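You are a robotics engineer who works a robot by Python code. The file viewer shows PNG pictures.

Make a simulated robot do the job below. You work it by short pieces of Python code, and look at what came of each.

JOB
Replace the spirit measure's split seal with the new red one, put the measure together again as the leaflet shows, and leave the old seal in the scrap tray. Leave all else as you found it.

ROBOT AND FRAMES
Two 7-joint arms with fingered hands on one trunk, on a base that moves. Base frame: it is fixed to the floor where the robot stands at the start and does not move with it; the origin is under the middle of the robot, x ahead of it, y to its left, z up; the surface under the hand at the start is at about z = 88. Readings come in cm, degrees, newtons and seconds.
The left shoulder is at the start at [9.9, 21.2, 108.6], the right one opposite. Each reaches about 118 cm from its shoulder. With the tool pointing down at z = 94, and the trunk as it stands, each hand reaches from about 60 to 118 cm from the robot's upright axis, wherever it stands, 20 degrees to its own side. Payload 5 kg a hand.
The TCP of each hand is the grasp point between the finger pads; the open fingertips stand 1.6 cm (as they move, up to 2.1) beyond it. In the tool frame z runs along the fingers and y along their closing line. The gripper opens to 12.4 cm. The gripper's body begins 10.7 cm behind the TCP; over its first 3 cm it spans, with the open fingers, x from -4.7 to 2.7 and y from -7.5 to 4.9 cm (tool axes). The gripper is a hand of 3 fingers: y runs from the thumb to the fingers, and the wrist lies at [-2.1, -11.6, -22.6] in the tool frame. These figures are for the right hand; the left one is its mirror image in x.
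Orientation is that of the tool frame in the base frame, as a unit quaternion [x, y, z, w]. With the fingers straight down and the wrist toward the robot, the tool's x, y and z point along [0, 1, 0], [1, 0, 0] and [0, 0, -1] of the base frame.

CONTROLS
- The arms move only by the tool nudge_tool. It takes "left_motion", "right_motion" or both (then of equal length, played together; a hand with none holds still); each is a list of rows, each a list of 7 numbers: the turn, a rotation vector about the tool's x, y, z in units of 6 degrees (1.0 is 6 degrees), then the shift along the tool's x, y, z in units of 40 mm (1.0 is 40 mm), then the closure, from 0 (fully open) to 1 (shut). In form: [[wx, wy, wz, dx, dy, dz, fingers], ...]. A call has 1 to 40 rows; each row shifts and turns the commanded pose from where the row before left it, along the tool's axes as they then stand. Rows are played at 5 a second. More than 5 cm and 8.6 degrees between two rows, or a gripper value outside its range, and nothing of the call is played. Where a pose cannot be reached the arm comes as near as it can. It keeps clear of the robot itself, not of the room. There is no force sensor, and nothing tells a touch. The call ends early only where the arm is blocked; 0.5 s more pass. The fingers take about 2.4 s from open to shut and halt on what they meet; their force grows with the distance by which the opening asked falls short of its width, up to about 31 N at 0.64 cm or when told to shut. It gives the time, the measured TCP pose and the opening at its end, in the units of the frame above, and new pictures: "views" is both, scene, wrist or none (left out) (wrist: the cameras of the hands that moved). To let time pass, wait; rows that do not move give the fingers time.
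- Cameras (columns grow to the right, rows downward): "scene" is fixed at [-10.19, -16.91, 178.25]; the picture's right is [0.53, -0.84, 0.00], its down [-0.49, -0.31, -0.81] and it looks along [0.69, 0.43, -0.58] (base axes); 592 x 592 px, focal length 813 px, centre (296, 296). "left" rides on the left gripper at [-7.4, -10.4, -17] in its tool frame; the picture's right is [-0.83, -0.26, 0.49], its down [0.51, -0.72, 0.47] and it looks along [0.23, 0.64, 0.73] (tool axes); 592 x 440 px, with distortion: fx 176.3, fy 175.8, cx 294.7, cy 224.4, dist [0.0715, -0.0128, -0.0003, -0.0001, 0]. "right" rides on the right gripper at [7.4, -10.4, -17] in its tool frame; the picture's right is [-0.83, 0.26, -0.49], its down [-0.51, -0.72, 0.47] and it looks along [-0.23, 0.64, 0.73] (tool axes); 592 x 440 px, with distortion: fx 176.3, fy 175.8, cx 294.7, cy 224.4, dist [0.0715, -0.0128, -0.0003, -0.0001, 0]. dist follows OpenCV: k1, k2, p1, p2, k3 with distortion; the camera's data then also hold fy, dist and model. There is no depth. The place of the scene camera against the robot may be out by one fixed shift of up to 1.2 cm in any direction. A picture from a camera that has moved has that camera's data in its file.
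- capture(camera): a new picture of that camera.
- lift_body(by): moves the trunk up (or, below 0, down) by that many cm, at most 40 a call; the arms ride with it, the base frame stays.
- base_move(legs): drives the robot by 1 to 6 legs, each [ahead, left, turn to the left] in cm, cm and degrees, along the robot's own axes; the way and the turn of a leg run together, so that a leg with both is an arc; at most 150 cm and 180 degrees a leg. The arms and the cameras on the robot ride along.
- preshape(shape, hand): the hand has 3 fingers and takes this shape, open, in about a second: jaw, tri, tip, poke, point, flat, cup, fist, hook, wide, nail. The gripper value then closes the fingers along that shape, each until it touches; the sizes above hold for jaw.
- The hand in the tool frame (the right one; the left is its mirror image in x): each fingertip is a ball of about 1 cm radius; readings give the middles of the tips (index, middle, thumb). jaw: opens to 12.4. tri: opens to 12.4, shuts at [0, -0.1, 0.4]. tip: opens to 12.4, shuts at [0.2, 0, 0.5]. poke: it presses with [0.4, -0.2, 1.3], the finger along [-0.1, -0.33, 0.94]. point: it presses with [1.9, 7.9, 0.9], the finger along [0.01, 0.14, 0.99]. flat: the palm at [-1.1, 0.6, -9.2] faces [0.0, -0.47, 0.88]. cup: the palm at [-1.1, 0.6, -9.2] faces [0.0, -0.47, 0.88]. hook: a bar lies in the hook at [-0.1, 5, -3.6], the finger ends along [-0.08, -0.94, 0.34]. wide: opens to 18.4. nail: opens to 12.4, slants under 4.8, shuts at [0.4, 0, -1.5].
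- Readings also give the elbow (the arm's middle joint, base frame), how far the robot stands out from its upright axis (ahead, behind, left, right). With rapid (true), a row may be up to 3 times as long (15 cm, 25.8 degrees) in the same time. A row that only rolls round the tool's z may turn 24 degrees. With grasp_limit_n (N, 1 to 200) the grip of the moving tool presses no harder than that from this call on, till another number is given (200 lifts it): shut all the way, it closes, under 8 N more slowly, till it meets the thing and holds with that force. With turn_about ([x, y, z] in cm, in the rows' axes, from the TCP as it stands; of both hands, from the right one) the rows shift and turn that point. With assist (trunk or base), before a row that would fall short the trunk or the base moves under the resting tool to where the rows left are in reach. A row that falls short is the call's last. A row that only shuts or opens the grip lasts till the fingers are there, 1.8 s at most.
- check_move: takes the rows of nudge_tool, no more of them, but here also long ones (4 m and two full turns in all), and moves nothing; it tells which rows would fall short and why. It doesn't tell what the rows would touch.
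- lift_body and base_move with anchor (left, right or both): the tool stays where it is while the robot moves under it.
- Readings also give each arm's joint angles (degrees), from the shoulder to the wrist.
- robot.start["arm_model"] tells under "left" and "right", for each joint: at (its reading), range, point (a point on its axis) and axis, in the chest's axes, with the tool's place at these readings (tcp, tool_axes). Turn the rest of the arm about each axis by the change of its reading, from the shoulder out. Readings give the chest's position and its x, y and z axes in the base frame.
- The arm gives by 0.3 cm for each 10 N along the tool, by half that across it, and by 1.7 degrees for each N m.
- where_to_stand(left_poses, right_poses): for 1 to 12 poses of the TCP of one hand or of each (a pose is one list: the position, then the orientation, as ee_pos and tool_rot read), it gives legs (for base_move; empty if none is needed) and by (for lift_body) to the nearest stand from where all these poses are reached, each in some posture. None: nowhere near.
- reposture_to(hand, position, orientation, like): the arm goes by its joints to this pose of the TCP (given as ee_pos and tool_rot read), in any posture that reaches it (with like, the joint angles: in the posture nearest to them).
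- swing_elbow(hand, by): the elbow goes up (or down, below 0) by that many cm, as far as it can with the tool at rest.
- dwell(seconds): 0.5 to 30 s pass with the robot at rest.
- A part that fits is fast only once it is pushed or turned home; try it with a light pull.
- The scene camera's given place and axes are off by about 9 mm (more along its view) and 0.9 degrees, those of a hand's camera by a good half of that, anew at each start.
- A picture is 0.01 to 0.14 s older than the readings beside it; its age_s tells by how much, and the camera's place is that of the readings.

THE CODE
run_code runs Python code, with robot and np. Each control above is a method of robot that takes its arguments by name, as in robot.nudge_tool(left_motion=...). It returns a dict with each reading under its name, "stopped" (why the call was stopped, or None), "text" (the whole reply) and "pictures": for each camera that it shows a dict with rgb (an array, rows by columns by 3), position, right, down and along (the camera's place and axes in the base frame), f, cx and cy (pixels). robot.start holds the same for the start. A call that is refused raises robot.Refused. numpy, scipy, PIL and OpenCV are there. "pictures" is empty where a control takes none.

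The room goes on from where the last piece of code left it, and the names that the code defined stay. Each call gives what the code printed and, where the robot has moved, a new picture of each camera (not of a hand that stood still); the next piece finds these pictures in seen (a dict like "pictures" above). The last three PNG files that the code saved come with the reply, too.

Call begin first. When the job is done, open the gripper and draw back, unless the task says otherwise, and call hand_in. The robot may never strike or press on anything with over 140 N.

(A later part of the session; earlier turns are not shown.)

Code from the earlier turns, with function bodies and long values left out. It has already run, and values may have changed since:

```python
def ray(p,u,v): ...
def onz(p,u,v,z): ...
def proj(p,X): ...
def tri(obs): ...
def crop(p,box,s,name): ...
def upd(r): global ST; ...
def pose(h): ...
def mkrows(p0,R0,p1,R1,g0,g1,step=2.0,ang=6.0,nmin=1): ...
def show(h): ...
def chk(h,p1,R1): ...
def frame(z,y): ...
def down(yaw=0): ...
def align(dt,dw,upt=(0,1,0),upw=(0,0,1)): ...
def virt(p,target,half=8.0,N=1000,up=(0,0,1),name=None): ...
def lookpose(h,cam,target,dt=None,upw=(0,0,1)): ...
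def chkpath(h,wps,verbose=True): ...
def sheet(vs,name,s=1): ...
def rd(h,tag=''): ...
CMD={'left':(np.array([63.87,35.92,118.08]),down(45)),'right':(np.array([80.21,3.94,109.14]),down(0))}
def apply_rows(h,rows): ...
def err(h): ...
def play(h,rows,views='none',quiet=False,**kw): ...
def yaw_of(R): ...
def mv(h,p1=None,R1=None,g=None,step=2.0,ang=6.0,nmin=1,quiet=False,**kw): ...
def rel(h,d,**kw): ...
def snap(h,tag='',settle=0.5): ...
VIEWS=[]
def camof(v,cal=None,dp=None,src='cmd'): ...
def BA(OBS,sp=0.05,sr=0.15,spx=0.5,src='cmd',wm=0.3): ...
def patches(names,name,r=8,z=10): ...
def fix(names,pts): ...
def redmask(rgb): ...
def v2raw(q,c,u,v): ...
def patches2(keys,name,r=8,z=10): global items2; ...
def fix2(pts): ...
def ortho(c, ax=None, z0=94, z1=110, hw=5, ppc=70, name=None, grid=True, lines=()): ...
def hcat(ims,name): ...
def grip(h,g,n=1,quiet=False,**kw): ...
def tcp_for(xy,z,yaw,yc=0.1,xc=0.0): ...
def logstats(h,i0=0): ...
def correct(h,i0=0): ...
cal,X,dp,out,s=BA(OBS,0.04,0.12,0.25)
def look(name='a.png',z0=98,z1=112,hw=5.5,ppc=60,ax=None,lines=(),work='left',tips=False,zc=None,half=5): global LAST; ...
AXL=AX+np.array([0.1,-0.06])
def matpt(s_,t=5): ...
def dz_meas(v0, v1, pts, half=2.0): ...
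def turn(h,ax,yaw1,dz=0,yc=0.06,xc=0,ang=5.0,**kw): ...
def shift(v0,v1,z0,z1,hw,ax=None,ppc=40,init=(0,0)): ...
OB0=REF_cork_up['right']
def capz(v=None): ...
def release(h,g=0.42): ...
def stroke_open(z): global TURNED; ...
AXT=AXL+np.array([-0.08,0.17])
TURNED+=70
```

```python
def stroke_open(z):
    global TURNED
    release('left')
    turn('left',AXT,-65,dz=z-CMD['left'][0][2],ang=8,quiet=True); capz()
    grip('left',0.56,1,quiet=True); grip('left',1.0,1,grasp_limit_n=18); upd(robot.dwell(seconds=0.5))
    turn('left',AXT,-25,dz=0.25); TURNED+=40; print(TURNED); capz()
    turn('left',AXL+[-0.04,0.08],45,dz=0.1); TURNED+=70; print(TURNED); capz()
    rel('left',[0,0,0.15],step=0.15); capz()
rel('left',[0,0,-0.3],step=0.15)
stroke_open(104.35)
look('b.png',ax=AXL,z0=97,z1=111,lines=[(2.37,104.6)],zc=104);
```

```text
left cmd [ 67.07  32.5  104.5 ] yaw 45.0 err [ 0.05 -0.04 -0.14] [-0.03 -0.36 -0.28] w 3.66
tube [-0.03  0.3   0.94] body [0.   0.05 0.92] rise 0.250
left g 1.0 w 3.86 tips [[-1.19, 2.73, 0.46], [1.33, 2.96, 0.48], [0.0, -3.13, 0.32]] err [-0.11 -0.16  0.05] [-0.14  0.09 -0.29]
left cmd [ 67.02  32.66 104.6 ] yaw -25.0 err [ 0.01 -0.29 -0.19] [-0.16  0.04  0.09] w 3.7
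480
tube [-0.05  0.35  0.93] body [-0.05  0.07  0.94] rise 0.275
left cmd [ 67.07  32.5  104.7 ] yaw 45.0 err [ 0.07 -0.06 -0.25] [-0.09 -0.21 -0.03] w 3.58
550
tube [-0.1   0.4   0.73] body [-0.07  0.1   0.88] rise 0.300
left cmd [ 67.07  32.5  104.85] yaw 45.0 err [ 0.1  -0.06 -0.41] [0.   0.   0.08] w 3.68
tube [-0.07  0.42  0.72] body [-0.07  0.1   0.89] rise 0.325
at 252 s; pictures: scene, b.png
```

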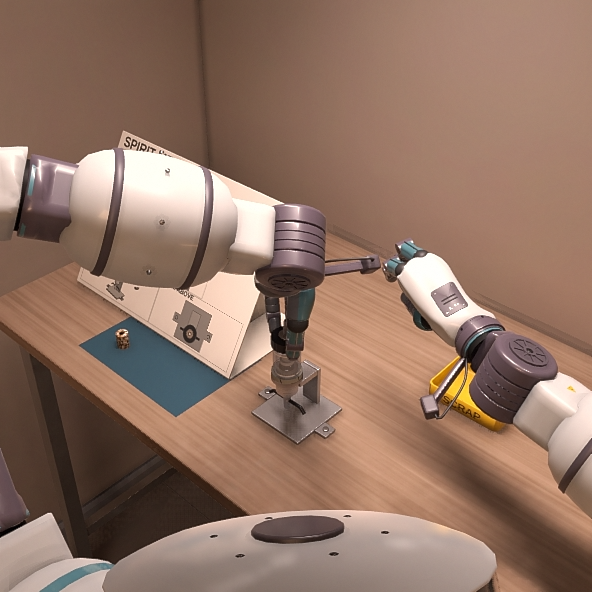

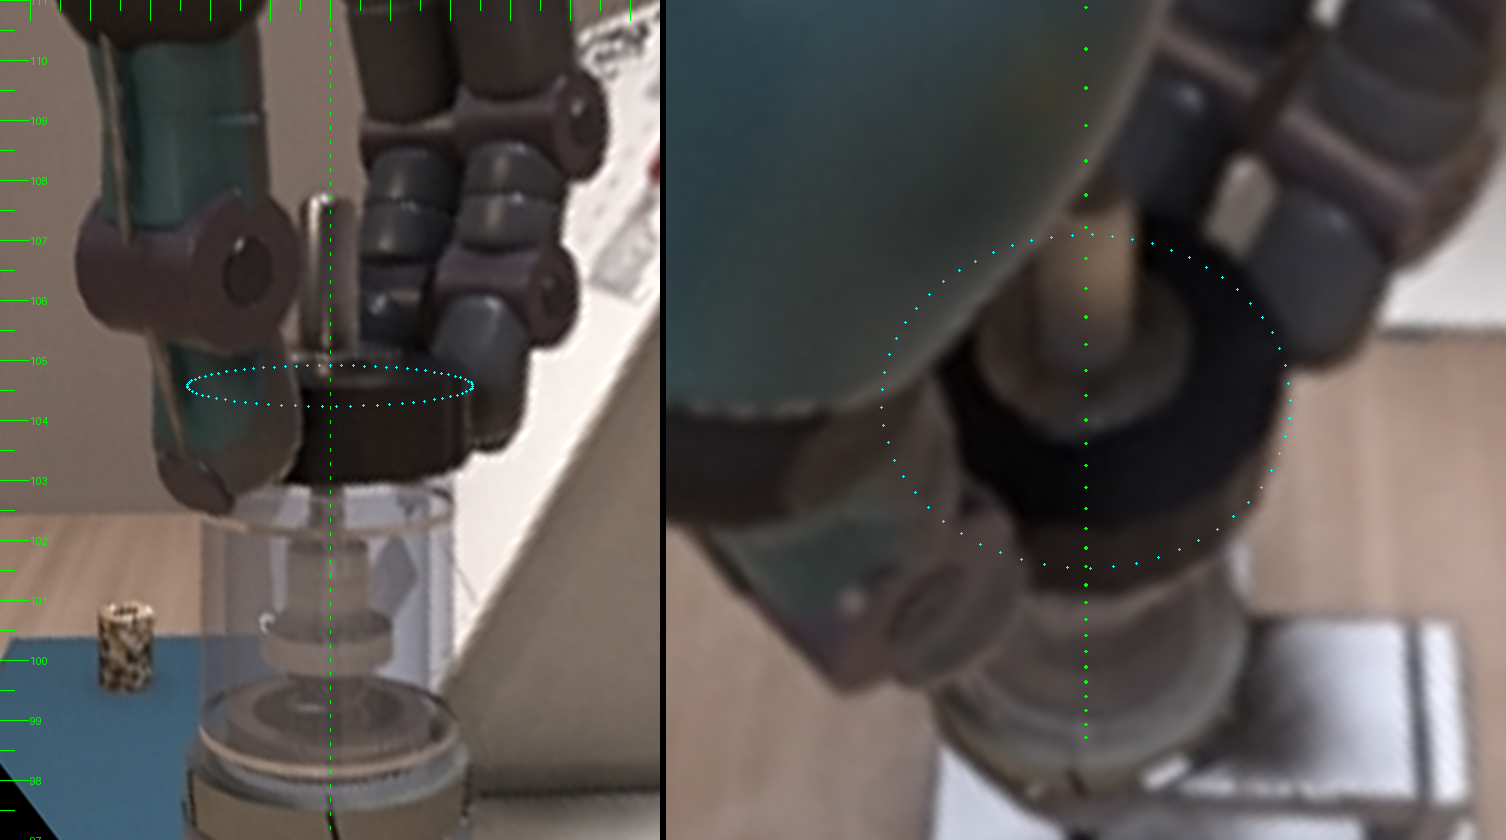

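```python
rel('left',[0,0,-0.3],step=0.15)
stroke_open(104.4)
look('b.png',ax=AXL,z0=97,z1=111,lines=[(2.37,104.6)],zc=104);
```

```text
left cmd [ 67.07  32.5  104.55] yaw 45.0 err [ 0.11 -0.07 -0.13] [0.   0.   0.08] w 3.69
tube [0.   0.38 0.94] body [0.   0.05 0.93] rise 0.325
left g 1.0 w 3.83 tips [[-1.23, 2.7, 0.52], [1.32, 2.81, 0.47], [-0.11, -3.08, 0.3]] err [-0.05 -0.12  0.17] [-0.36  0.04 -0.04]
left cmd [ 67.02  32.66 104.65] yaw -25.0 err [ 0.04 -0.17 -0.08] [-0.47  0.11  0.09] w 3.66
590
tube [-0.07  0.42  0.93] body [-0.05  0.1   0.95] rise 0.325
left cmd [ 67.07  32.5  104.75] yaw 45.0 err [-0.03 -0.02  0.03] [ 0.11 -0.04  0.08] w 3.56
660
tube [-0.07  0.47  0.73] body [-0.05  0.1   0.88] rise 0.375
left cmd [ 67.07  32.5  104.9 ] yaw 45.0 err [ 0.   -0.03 -0.1 ] [ 0.3   0.12 -0.03] w 3.57
tube [-0.07  0.45  0.73] body [-0.05  0.07  0.88] rise 0.375
at 270 s; pictures: scene, b.png
```

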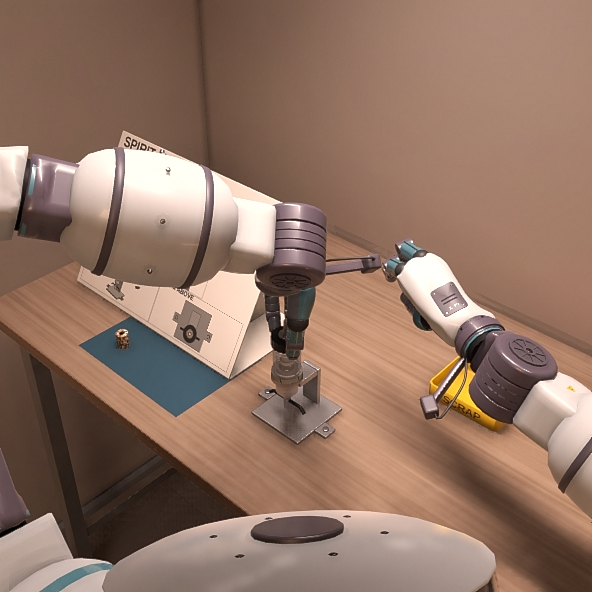

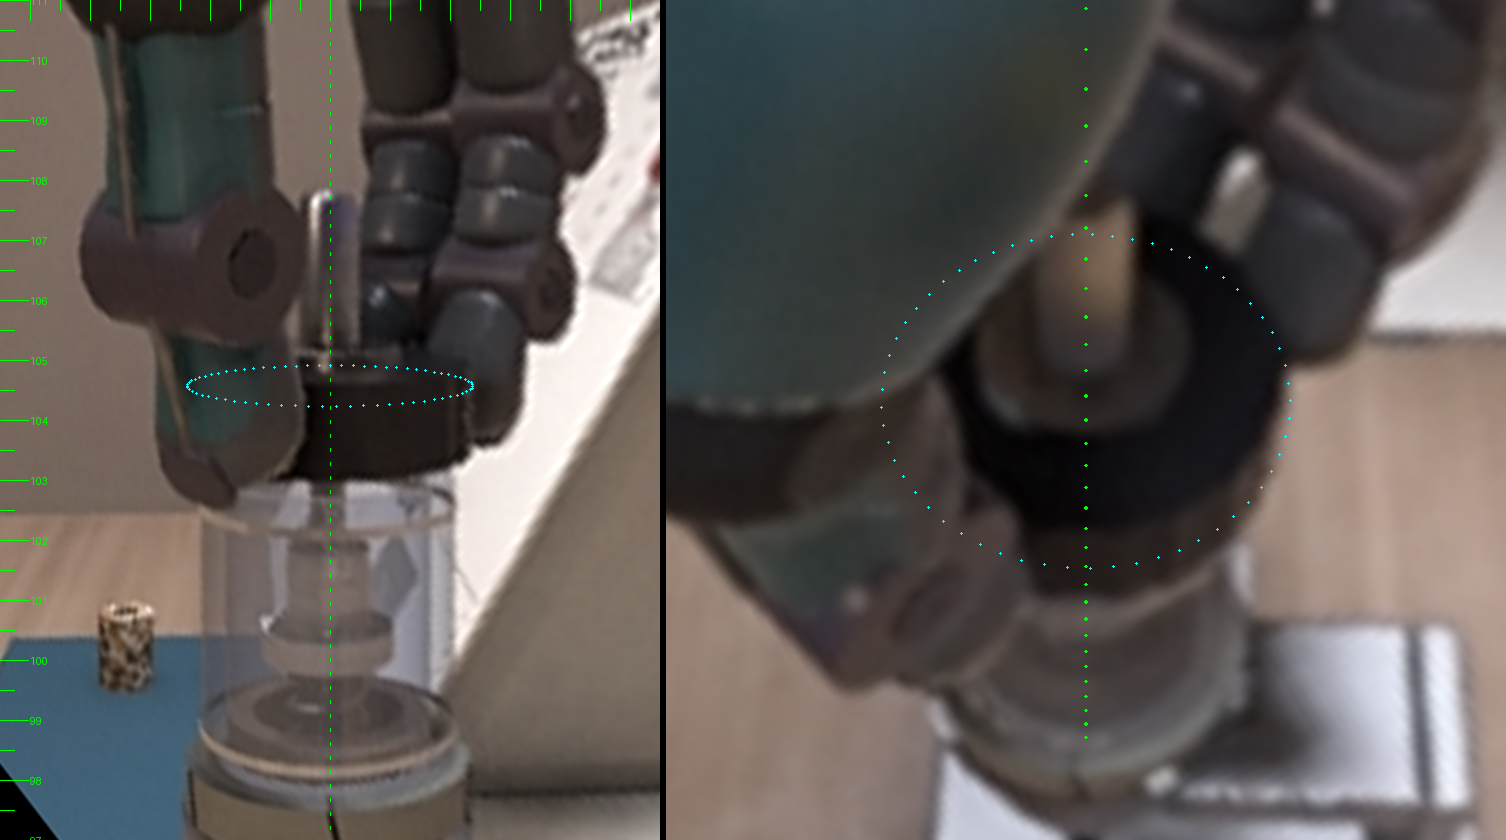

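```python
rel('left',[0,0,-0.3],step=0.15)
stroke_open(104.45)
look('b.png',ax=AXL,z0=97,z1=111,lines=[(2.37,104.6)],zc=104);
```

```text
left cmd [ 67.07  32.5  104.6 ] yaw 45.0 err [ 0.   -0.07  0.15] [ 0.26  0.02 -0.03] w 3.57
tube [0.   0.42 0.93] body [0.   0.05 0.93] rise 0.375
left g 1.0 w 4.13 tips [[-1.26, 2.69, 0.52], [1.3, 3.0, 0.51], [0.01, -3.37, 0.36]] err [-0.11 -0.15  0.16] [-0.17 -0.27 -0.18]
left cmd [ 67.02  32.66 104.7 ] yaw -25.0 err [-0.12 -0.25 -0.05] [-0.29 -0.18 -0.16] w 3.68
700
tube [-0.07  0.47  0.93] body [-0.07  0.1   0.95] rise 0.375
left cmd [ 67.07  32.5  104.8 ] yaw 45.0 err [ 0.05 -0.04 -0.08] [ 0.21 -0.09 -0.28] w 3.68
770
tube [-0.12  0.55  0.72] body [-0.1   0.12  0.88] rise 0.425
left cmd [ 67.07  32.5  104.95] yaw 45.0 err [ 0.04 -0.04 -0.2 ] [ 0.19  0.17 -0.18] w 3.61
tube [-0.15  0.57  0.72] body [-0.12  0.12  0.88] rise 0.450
at 289 s; pictures: scene, b.png
```

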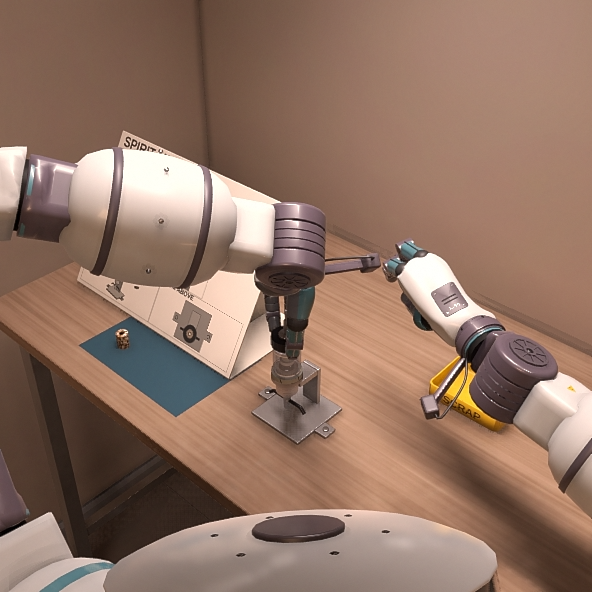

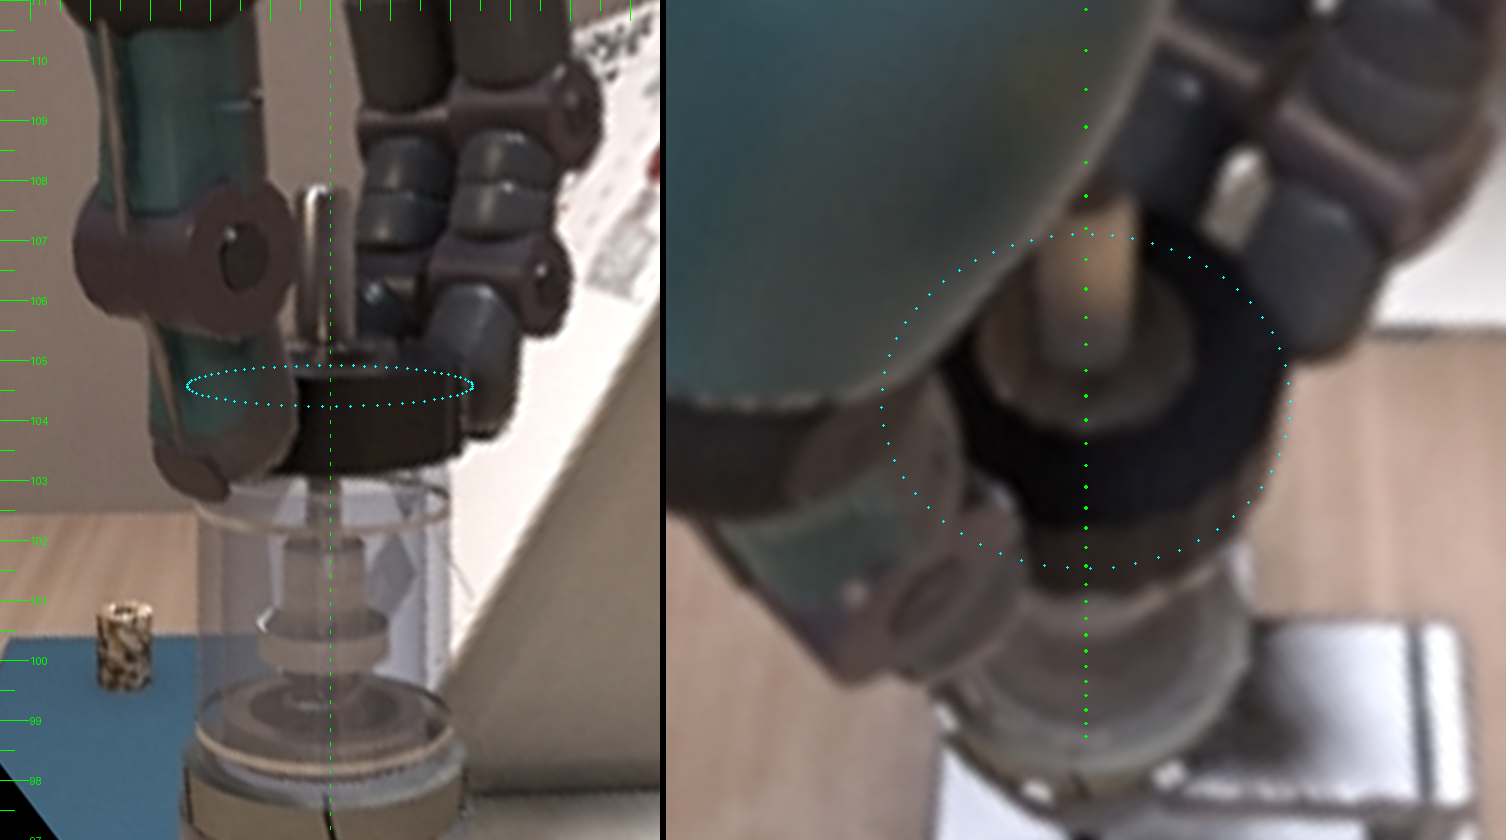

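```python
def capz(v=None,pr=True):
    v=snap('right') if v is None else v
    a=shift(OB0,v,106.3,107.75,0.8);b=shift(OB0,v,95,98.2,2.8)
    if pr: print('tube',a,'body',b,'rise %.3f'%(a[1]-b[1]),'expected %.3f'%(TURNED/360*0.2))
    return a[1]-b[1]
def stroke_open():
    global TURNED
    z=104.1+TURNED/360*0.2-0.03
    rel('left',[0,0,-0.3],step=0.15,quiet=True)
    release('left')
    turn('left',AXT,-65,dz=z-CMD['left'][0][2],ang=8,quiet=True); capz()
    grip('left',0.56,1,quiet=True); grip('left',1.0,1,grasp_limit_n=18); upd(robot.dwell(seconds=0.5))
    turn('left',AXT,-25,dz=0.25); TURNED+=40; print(TURNED)
    if capz()>TURNED/360*0.2+0.12: return True
    turn('left',AXL+[-0.04,0.08],45,dz=0.1); TURNED+=70; print(TURNED); capz()
    rel('left',[0,0,0.15],step=0.15)
    return capz()>TURNED/360*0.2+0.12
for i in range(2):
    if stroke_open(): print('FREE'); break
look('b.png',ax=AXL,z0=97,z1=111,lines=[(2.37,104.6)],zc=104);
```

```text
tube [-0.03  0.47  0.93] body [0.   0.05 0.93] rise 0.425 expected 0.428
left g 1.0 w 3.98 tips [[-1.23, 2.7, 0.48], [1.2, 2.8, 0.47], [-0.03, -3.07, 0.29]] err [-0.4  -0.2   0.24] [-0.36  0.04 -0.04]
left cmd [ 67.02  32.66 104.75] yaw -25.0 err [-0.26 -0.3   0.04] [-0.32  0.07  0.09] w 3.76
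810
tube [-0.05  0.53  0.93] body [-0.05  0.07  0.95] rise 0.450 expected 0.450
left cmd [ 67.07  32.5  104.85] yaw 45.0 err [ 0.05 -0.11  0.06] [ 0.08 -0.41 -0.18] w 3.68
880
tube [-0.12  0.6   0.69] body [-0.1   0.12  0.87] rise 0.475 expected 0.489
left cmd [ 67.07  32.5  105.  ] yaw 45.0 err [ 0.06 -0.11 -0.08] [ 0.12 -0.3  -0.03] w 3.68
tube [-0.12  0.6   0.72] body [-0.12  0.12  0.88] rise 0.475 expected 0.489
tube [-0.03  0.53  0.92] body [0.   0.05 0.93] rise 0.475 expected 0.489
left g 1.0 w 3.79 tips [[-1.18, 2.72, 0.47], [1.21, 2.96, 0.56], [-0.1, -2.98, 0.29]] err [-0.32 -0.24  0.21] [-0.41  0.26 -0.29]
left cmd [ 67.02  32.66 104.81] yaw -25.0 err [-0.23 -0.35  0.01] [-0.1  -0.06 -0.32] w 3.68
920
tube [-0.07  0.6   0.96] body [-0.05  0.1   0.95] rise 0.500 expected 0.511
left cmd [ 67.07  32.5  104.91] yaw 45.0 err [ 0.   -0.24 -0.04] [ 0.08 -0.41 -0.03] w 3.63
990
tube [-0.17  0.7   0.71] body [-0.15  0.15  0.86] rise 0.550 expected 0.550
left cmd [ 67.07  32.5  105.06] yaw 45.0 err [ 0.03 -0.25 -0.16] [-0.24 -0.27 -0.03] w 3.51
tube [-0.17  0.72  0.74] body [-0.17  0.15  0.87] rise 0.575 expected 0.550
at 325 s; pictures: scene, b.png
```

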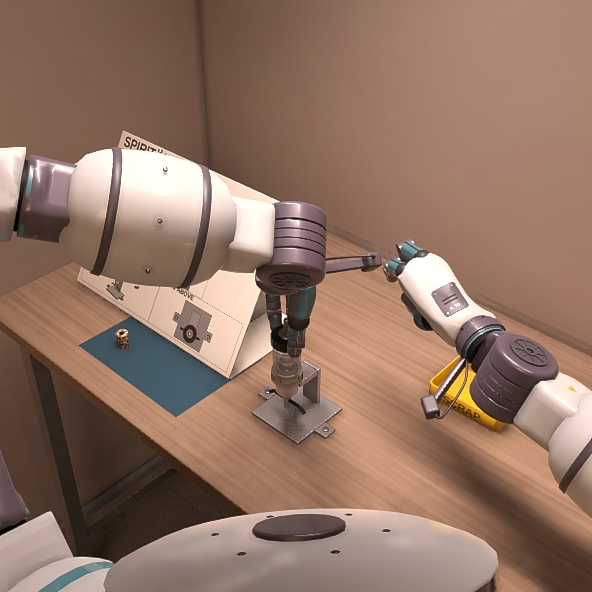

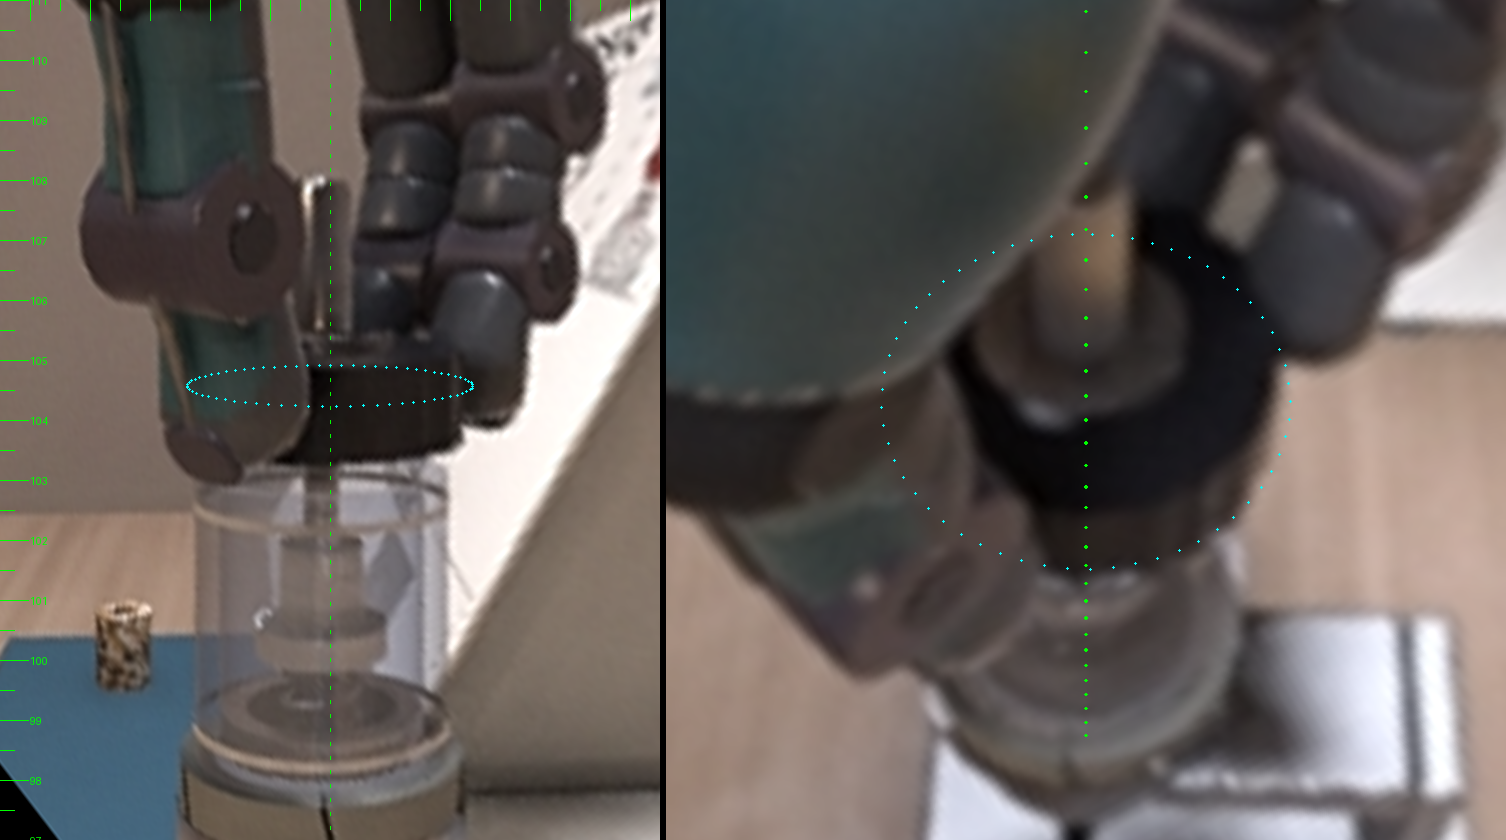

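```python
rel('left',[0,0,-0.3],step=0.15,quiet=True)
release('left')
turn('left',AXT,-65,dz=104.6-CMD['left'][0][2],ang=8); capz()
look('b.png',ax=AXL,z0=97,z1=111,lines=[(2.37,104.95)],zc=104,tips=True);
refs=[v for v in VIEWS if v['h']=='left' and abs(yaw_of(v['cmd']['left'][1])+65)<1 and v['cmd']['left'][0][2]<106]
print([v['cmd']['left'][0] for v in refs])
REF65=refs[0]
print(dz_meas(REF65,LAST['left'],[X['sL'],X['sR'],X['fRR'],X['red']]))
```

```text
left cmd [ 67.05  32.69 104.6 ] yaw -65.0 err [-0.18 -0.08  0.38] [ 0.16 -0.2  -0.18] w 6.94
tube [-0.03  0.6   0.89] body [0.   0.05 0.93] rise 0.550 expected 0.550
[array([ 67.13,  32.52, 104.1 ]), array([ 67.13,  32.52, 104.1 ]), array([ 67.13,  32.52, 104.3 ]), array([ 67.05,  32.69, 104.6 ])]
[-0.11  0.04 -0.18  0.19 -0.16  0.28   nan   nan]
at 333 s; pictures: scene, left, b.png
```

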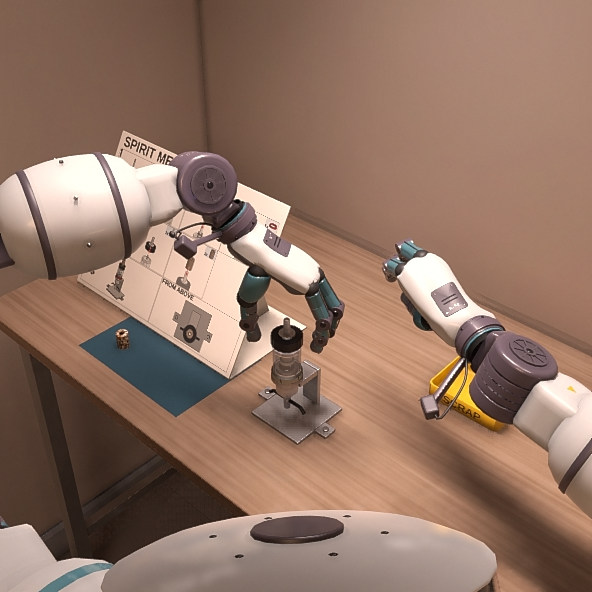

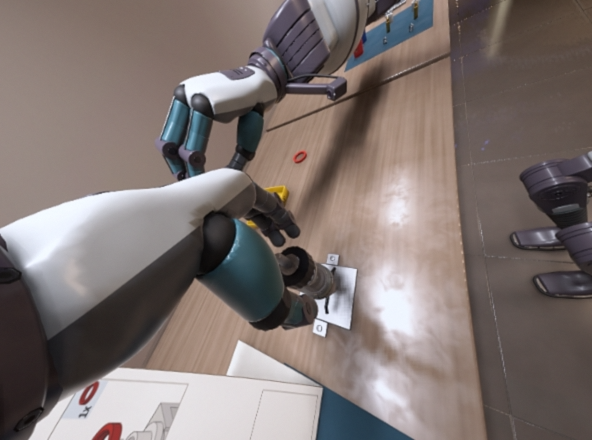

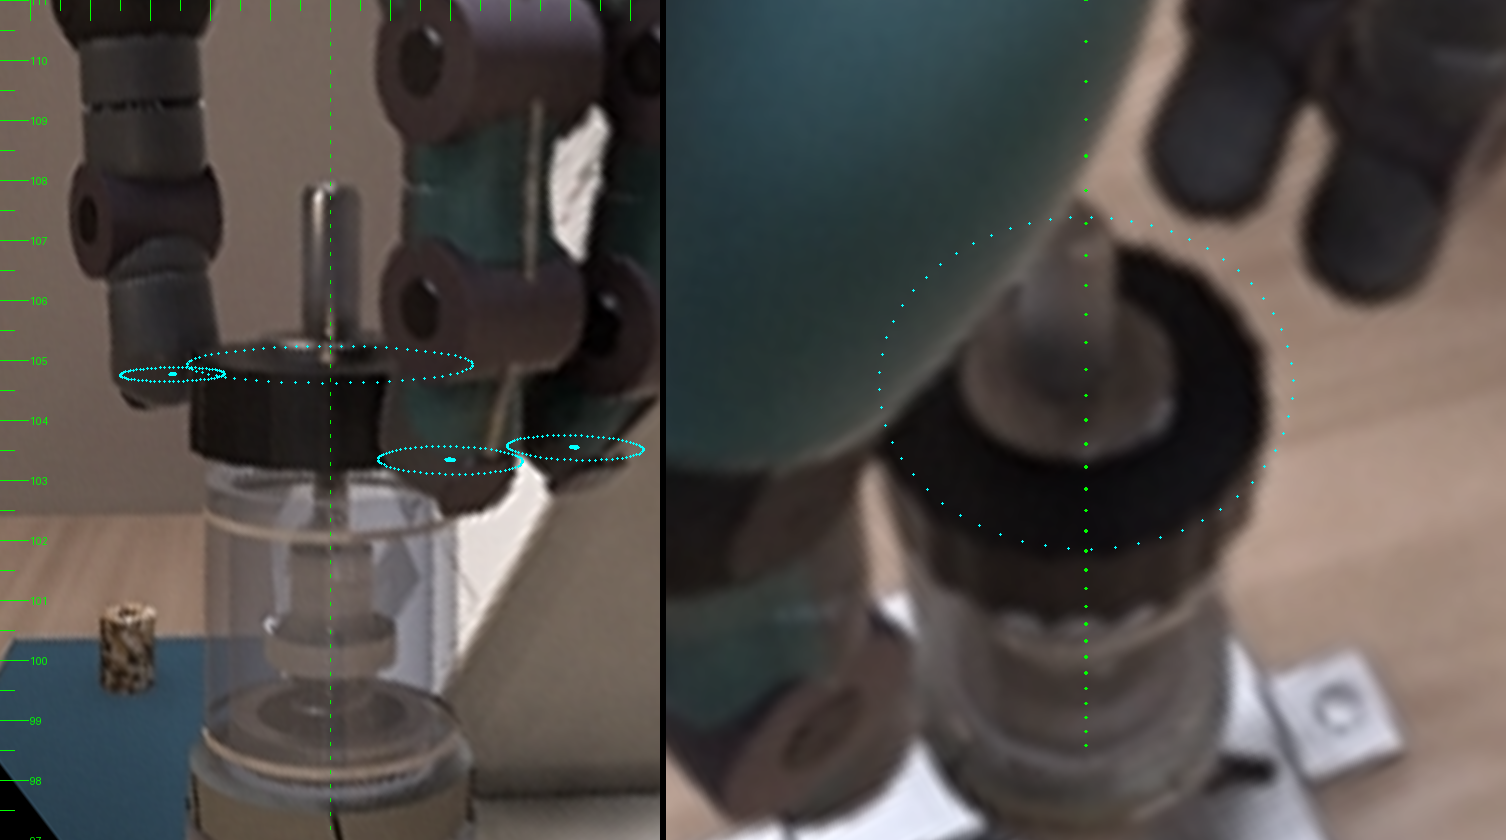

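```python
def nudgecmd(h,d): CMD[h]=(CMD[h][0]+np.array(d,float),CMD[h][1])
nudgecmd('left',[-0.2,-0.15,0.38])
def resync(h,gain=0.5):
    e=err(h)[0]; nudgecmd(h,gain*e); print('resync',e)
def stroke_open(first=False):
    global TURNED
    z=104.1+TURNED/360*0.2-0.03
    if not first:
        rel('left',[0,0,-0.3],step=0.15,quiet=True)
        release('left')
        turn('left',AXL,-65,dz=z-CMD['left'][0][2],ang=8,quiet=True); capz(); resync('left',0.4)
    mv('left',*tcp_for(AXL,z,-65,0.06),quiet=True)
    grip('left',0.56,1,quiet=True); grip('left',1.0,1,grasp_limit_n=18); upd(robot.dwell(seconds=0.5))
    turn('left',AXL,-25,dz=0.25); TURNED+=40; print(TURNED)
    if capz()>TURNED/360*0.2+0.12: return True
    turn('left',AXL,45,dz=0.1); TURNED+=70; print(TURNED); capz()
    rel('left',[0,0,0.15],step=0.15)
    return capz()>TURNED/360*0.2+0.12
print(stroke_open(True))
look('b.png',ax=AXL,z0=97,z1=111,lines=[(2.37,105)],zc=104);
```

```text
left g 1.0 w 3.85 tips [[-1.18, 2.73, 0.46], [1.26, 2.85, 0.57], [-0.03, -3.09, 0.27]] err [-0.19  0.   -0.16] [ 0.02 -0.11 -0.29]
left cmd [ 67.1   32.49 104.87] yaw -25.0 err [-0.23  0.02 -0.4 ] [-0.16  0.04 -0.07] w 3.73
1030
tube [-0.05  0.65  0.91] body [-0.03  0.07  0.95] rise 0.575 expected 0.572
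left cmd [ 67.11  32.42 104.97] yaw 45.0 err [-0.19  0.11 -0.33] [-0.11  0.04 -0.28] w 3.72
1100
tube [-0.05  0.7   0.74] body [-0.05  0.1   0.88] rise 0.600 expected 0.611
left cmd [ 67.11  32.42 105.12] yaw 45.0 err [-0.17  0.09 -0.46] [-0.17  0.19 -0.28] w 3.73
tube [-0.05  0.72  0.76] body [-0.05  0.07  0.88] rise 0.650 expected 0.611
False
at 344 s; pictures: scene, left, b.png
```

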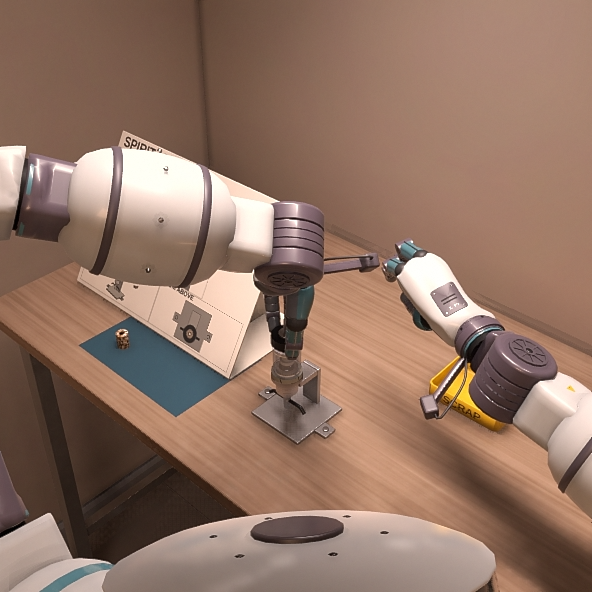

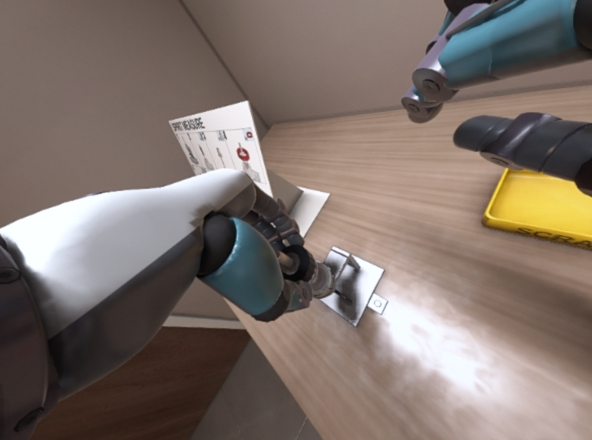

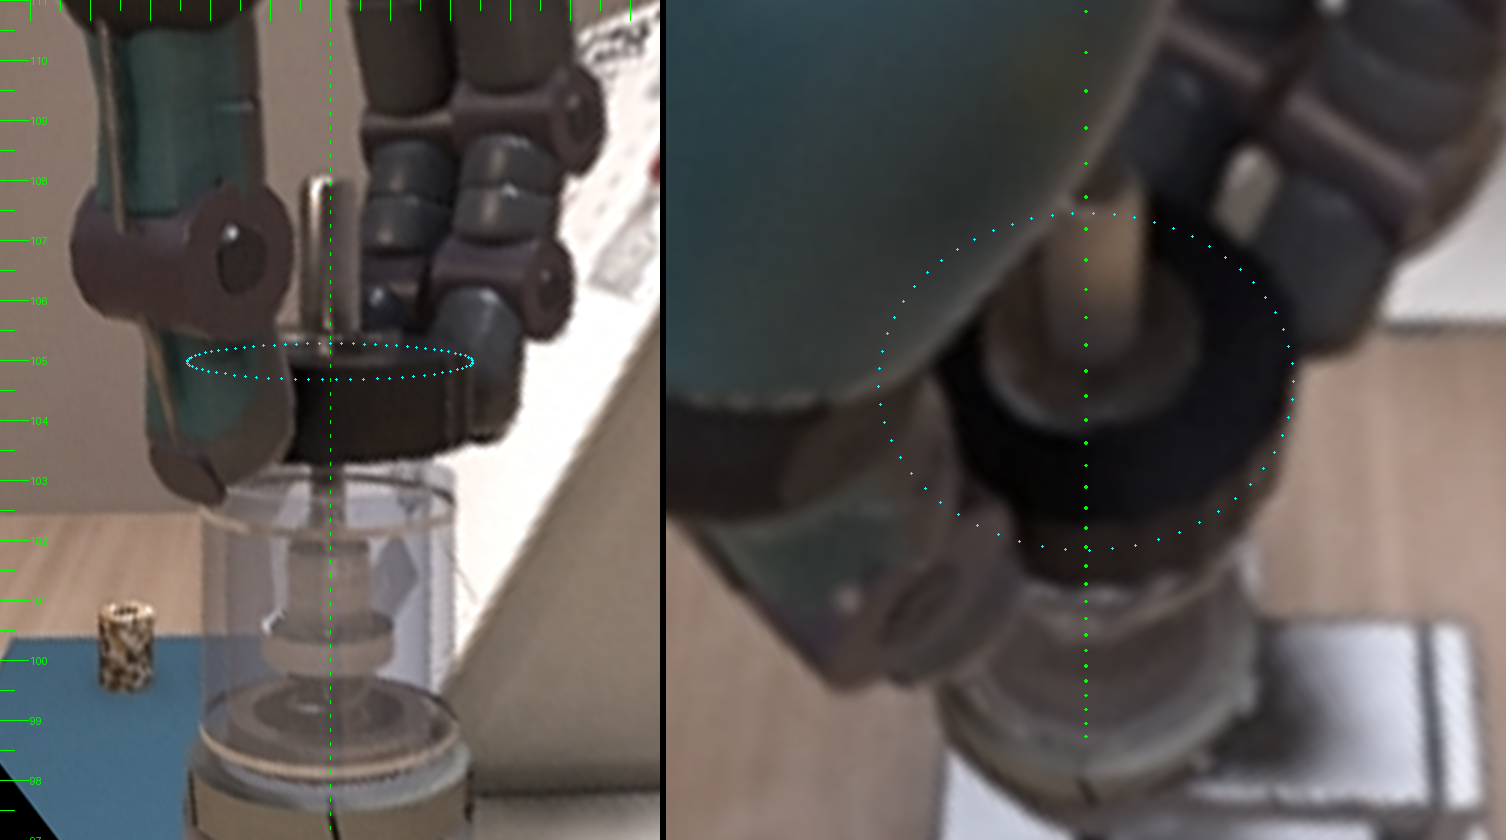

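```python
for i in range(2):
    if stroke_open(): print('FREE'); break
look('b.png',ax=AXL,z0=97,z1=111,lines=[(2.37,105)],zc=104);
```

```text
tube [0.   0.65 0.93] body [0.   0.05 0.93] rise 0.600 expected 0.611
resync [-0.2  -0.09  0.04]
left g 1.0 w 4.01 tips [[-1.17, 2.66, 0.48], [1.17, 2.83, 0.42], [-0.04, -3.25, 0.33]] err [-0.16  0.01 -0.04] [ 0.45  0.1  -0.29]
left cmd [ 67.1   32.49 104.93] yaw -25.0 err [-0.11  0.03 -0.23] [-0.06  0.1  -0.07] w 3.67
1140
tube [-0.03  0.7   0.91] body [-0.03  0.07  0.95] rise 0.625 expected 0.633
left cmd [ 67.11  32.42 105.03] yaw 45.0 err [-0.14  0.18 -0.22] [ 0.    0.   -0.18] w 3.7
1210
tube [0.   0.75 0.77] body [0.   0.05 0.89] rise 0.700 expected 0.672
left cmd [ 67.11  32.42 105.18] yaw 45.0 err [-0.14  0.17 -0.34] [ 0.04  0.11 -0.18] w 3.68
tube [-0.05  0.8   0.76] body [-0.05  0.07  0.89] rise 0.725 expected 0.672
tube [0.   0.72 0.95] body [0.   0.05 0.93] rise 0.675 expected 0.672
resync [-0.21 -0.07 -0.07]
left g 1.0 w 3.91 tips [[-1.14, 2.84, 0.5], [1.37, 2.63, 0.45], [-0.07, -3.27, 0.38]] err [-0.04  0.06 -0.18] [-0.11 -0.02 -0.18]
left cmd [ 67.1   32.49 104.99] yaw -25.0 err [-0.02  0.19 -0.26] [-0.25 -0.03 -0.16] w 3.62
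1250
tube [-0.05  0.8   0.93] body [-0.05  0.07  0.94] rise 0.725 expected 0.694
left cmd [ 67.11  32.42 105.09] yaw 45.0 err [ 0.01  0.28 -0.31] [-0.04 -0.11 -0.18] w 3.67
1320
tube [0.   0.82 0.76] body [0.   0.05 0.88] rise 0.775 expected 0.733
left cmd [ 67.11  32.42 105.24] yaw 45.0 err [-0.02  0.07 -0.44] [ 0.    0.   -0.18] w 3.71
tube [-0.05  0.88  0.76] body [-0.05  0.07  0.89] rise 0.800 expected 0.733
at 381 s; pictures: scene, b.png
```

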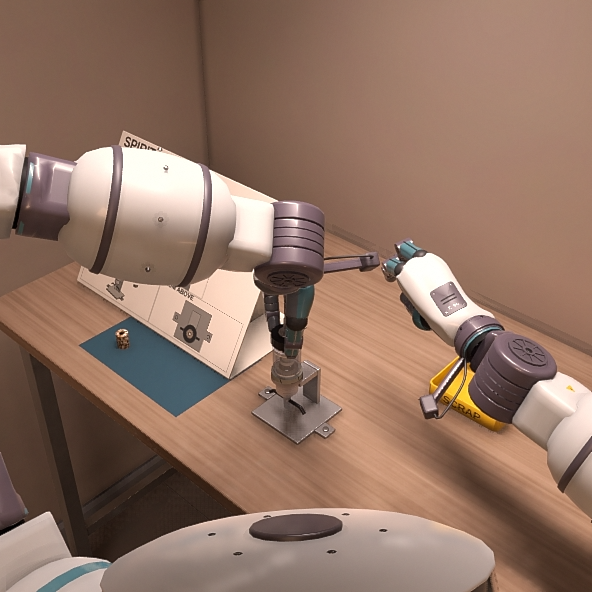

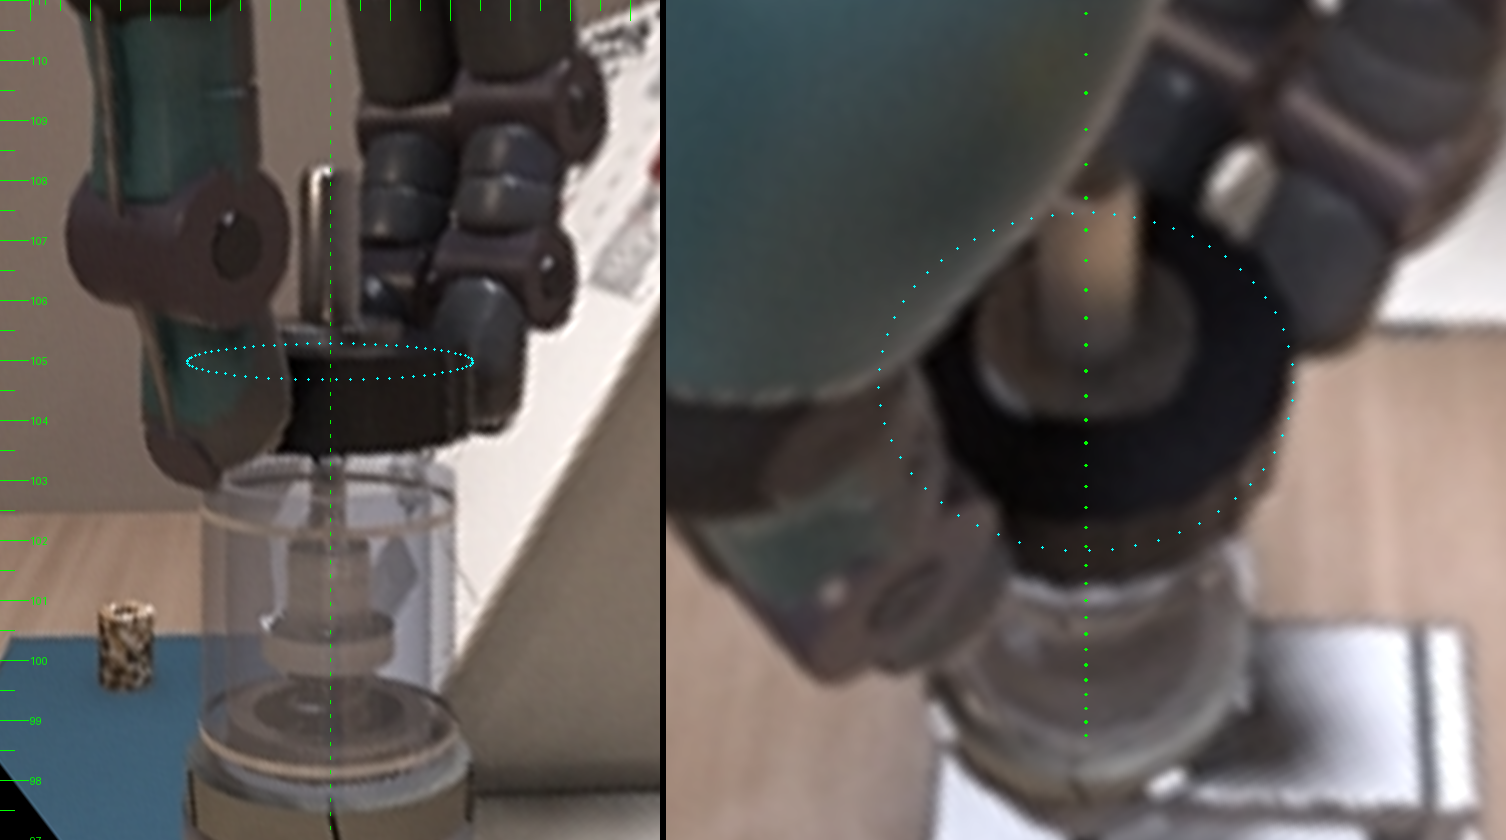

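```python
print(stroke_open())
look('b.png',ax=AXL,z0=97,z1=111,lines=[(2.37,105.2)],zc=104);
```

```text
tube [-0.03  0.78  0.93] body [0.   0.07 0.93] rise 0.700 expected 0.733
resync [-0.01 -0.03  0.03]
left g 1.0 w 4.1 tips [[-1.15, 2.7, 0.49], [1.22, 2.63, 0.43], [-0.04, -3.38, 0.28]] err [-0.06 -0.03  0.15] [ 0.05 -0.22 -0.18]
left cmd [ 67.1   32.49 105.05] yaw -25.0 err [0.1  0.11 0.01] [-0.29 -0.18 -0.  ] w 3.64
1360
tube [-0.05  0.85  0.92] body [-0.03  0.07  0.95] rise 0.775 expected 0.756
left cmd [ 67.11  32.42 105.15] yaw 45.0 err [0.11 0.16 0.01] [ 0.12 -0.3  -0.28] w 3.56
1430
tube [0.   0.93 0.71] body [0.   0.07 0.89] rise 0.850 expected 0.794
left cmd [ 67.11  32.42 105.3 ] yaw 45.0 err [ 0.11  0.16 -0.13] [ 0.23 -0.34 -0.28] w 3.56
tube [-0.03  0.93  0.72] body [-0.03  0.07  0.89] rise 0.850 expected 0.794
False
at 400 s; pictures: scene, b.png
```

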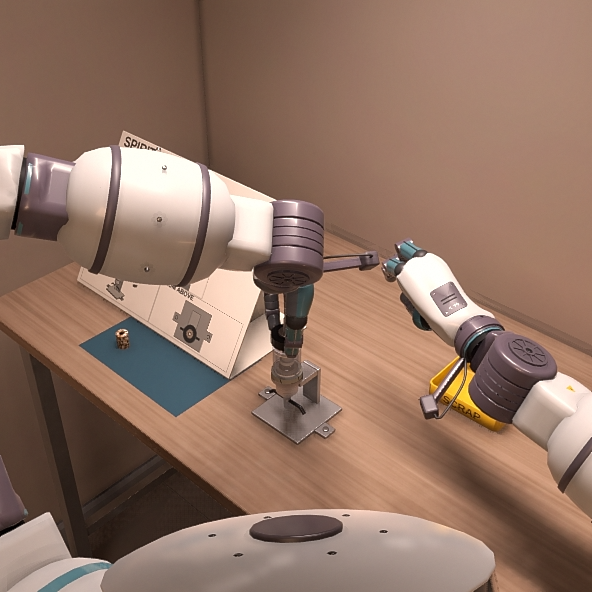

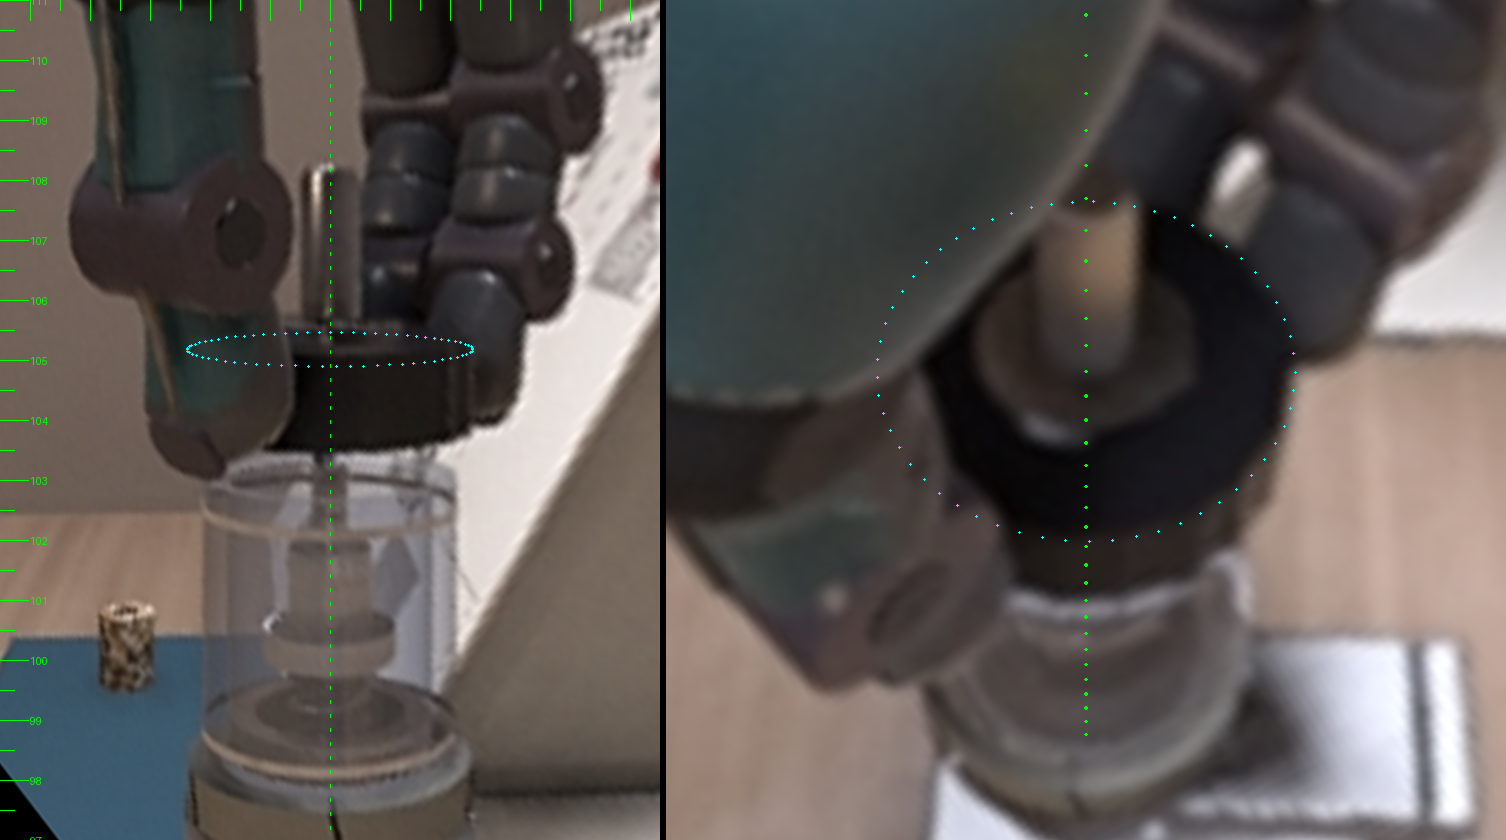

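```python
z=104.1+TURNED/360*0.2-0.05
rel('left',[0,0,-0.3],step=0.15,quiet=True)
release('left')
turn('left',AXL,-65,dz=z-CMD['left'][0][2],ang=8,quiet=True); capz(); resync('left',0.4)
mv('left',*tcp_for(AXL,z,-65,0.06),quiet=True)
look('a.png',ax=AXL,z0=97,z1=111,lines=[(2.37,105.2)],zc=104,tips=True);
grip('left',0.56,1,quiet=True); grip('left',1.0,1,grasp_limit_n=18); upd(robot.dwell(seconds=0.5))
turn('left',AXL,-45,dz=0.25); TURNED+=20; capz()
turn('left',AXL,-25,dz=0.15); TURNED+=20; capz()
look('b.png',ax=AXL,z0=97,z1=111,lines=[(2.37,105.2)],zc=104);
```

```text
tube [0.   0.85 0.93] body [0.   0.05 0.93] rise 0.800 expected 0.794
resync [ 0.09 -0.12  0.13]
left g 1.0 w 3.84 tips [[-1.09, 2.63, 0.49], [1.23, 2.59, 0.5], [-0.03, -3.28, 0.29]] err [ 0.04 -0.05 -0.15] [-0.11 -0.02 -0.29]
left cmd [ 67.11  32.51 105.09] yaw -45.0 err [ 0.05 -0.16 -0.3 ] [-0.06 -0.15 -0.44] w 3.42
tube [-0.03  0.9   0.92] body [-0.03  0.07  0.96] rise 0.825 expected 0.806
left cmd [ 67.1   32.49 105.24] yaw -25.0 err [ 0.03 -0.03  0.04] [-0.03  0.25 -0.48] w 3.47
tube [-0.05  1.2   0.92] body [-0.03  0.07  0.95] rise 1.125 expected 0.817
at 415 s; pictures: scene, left, a.png, b.png
```

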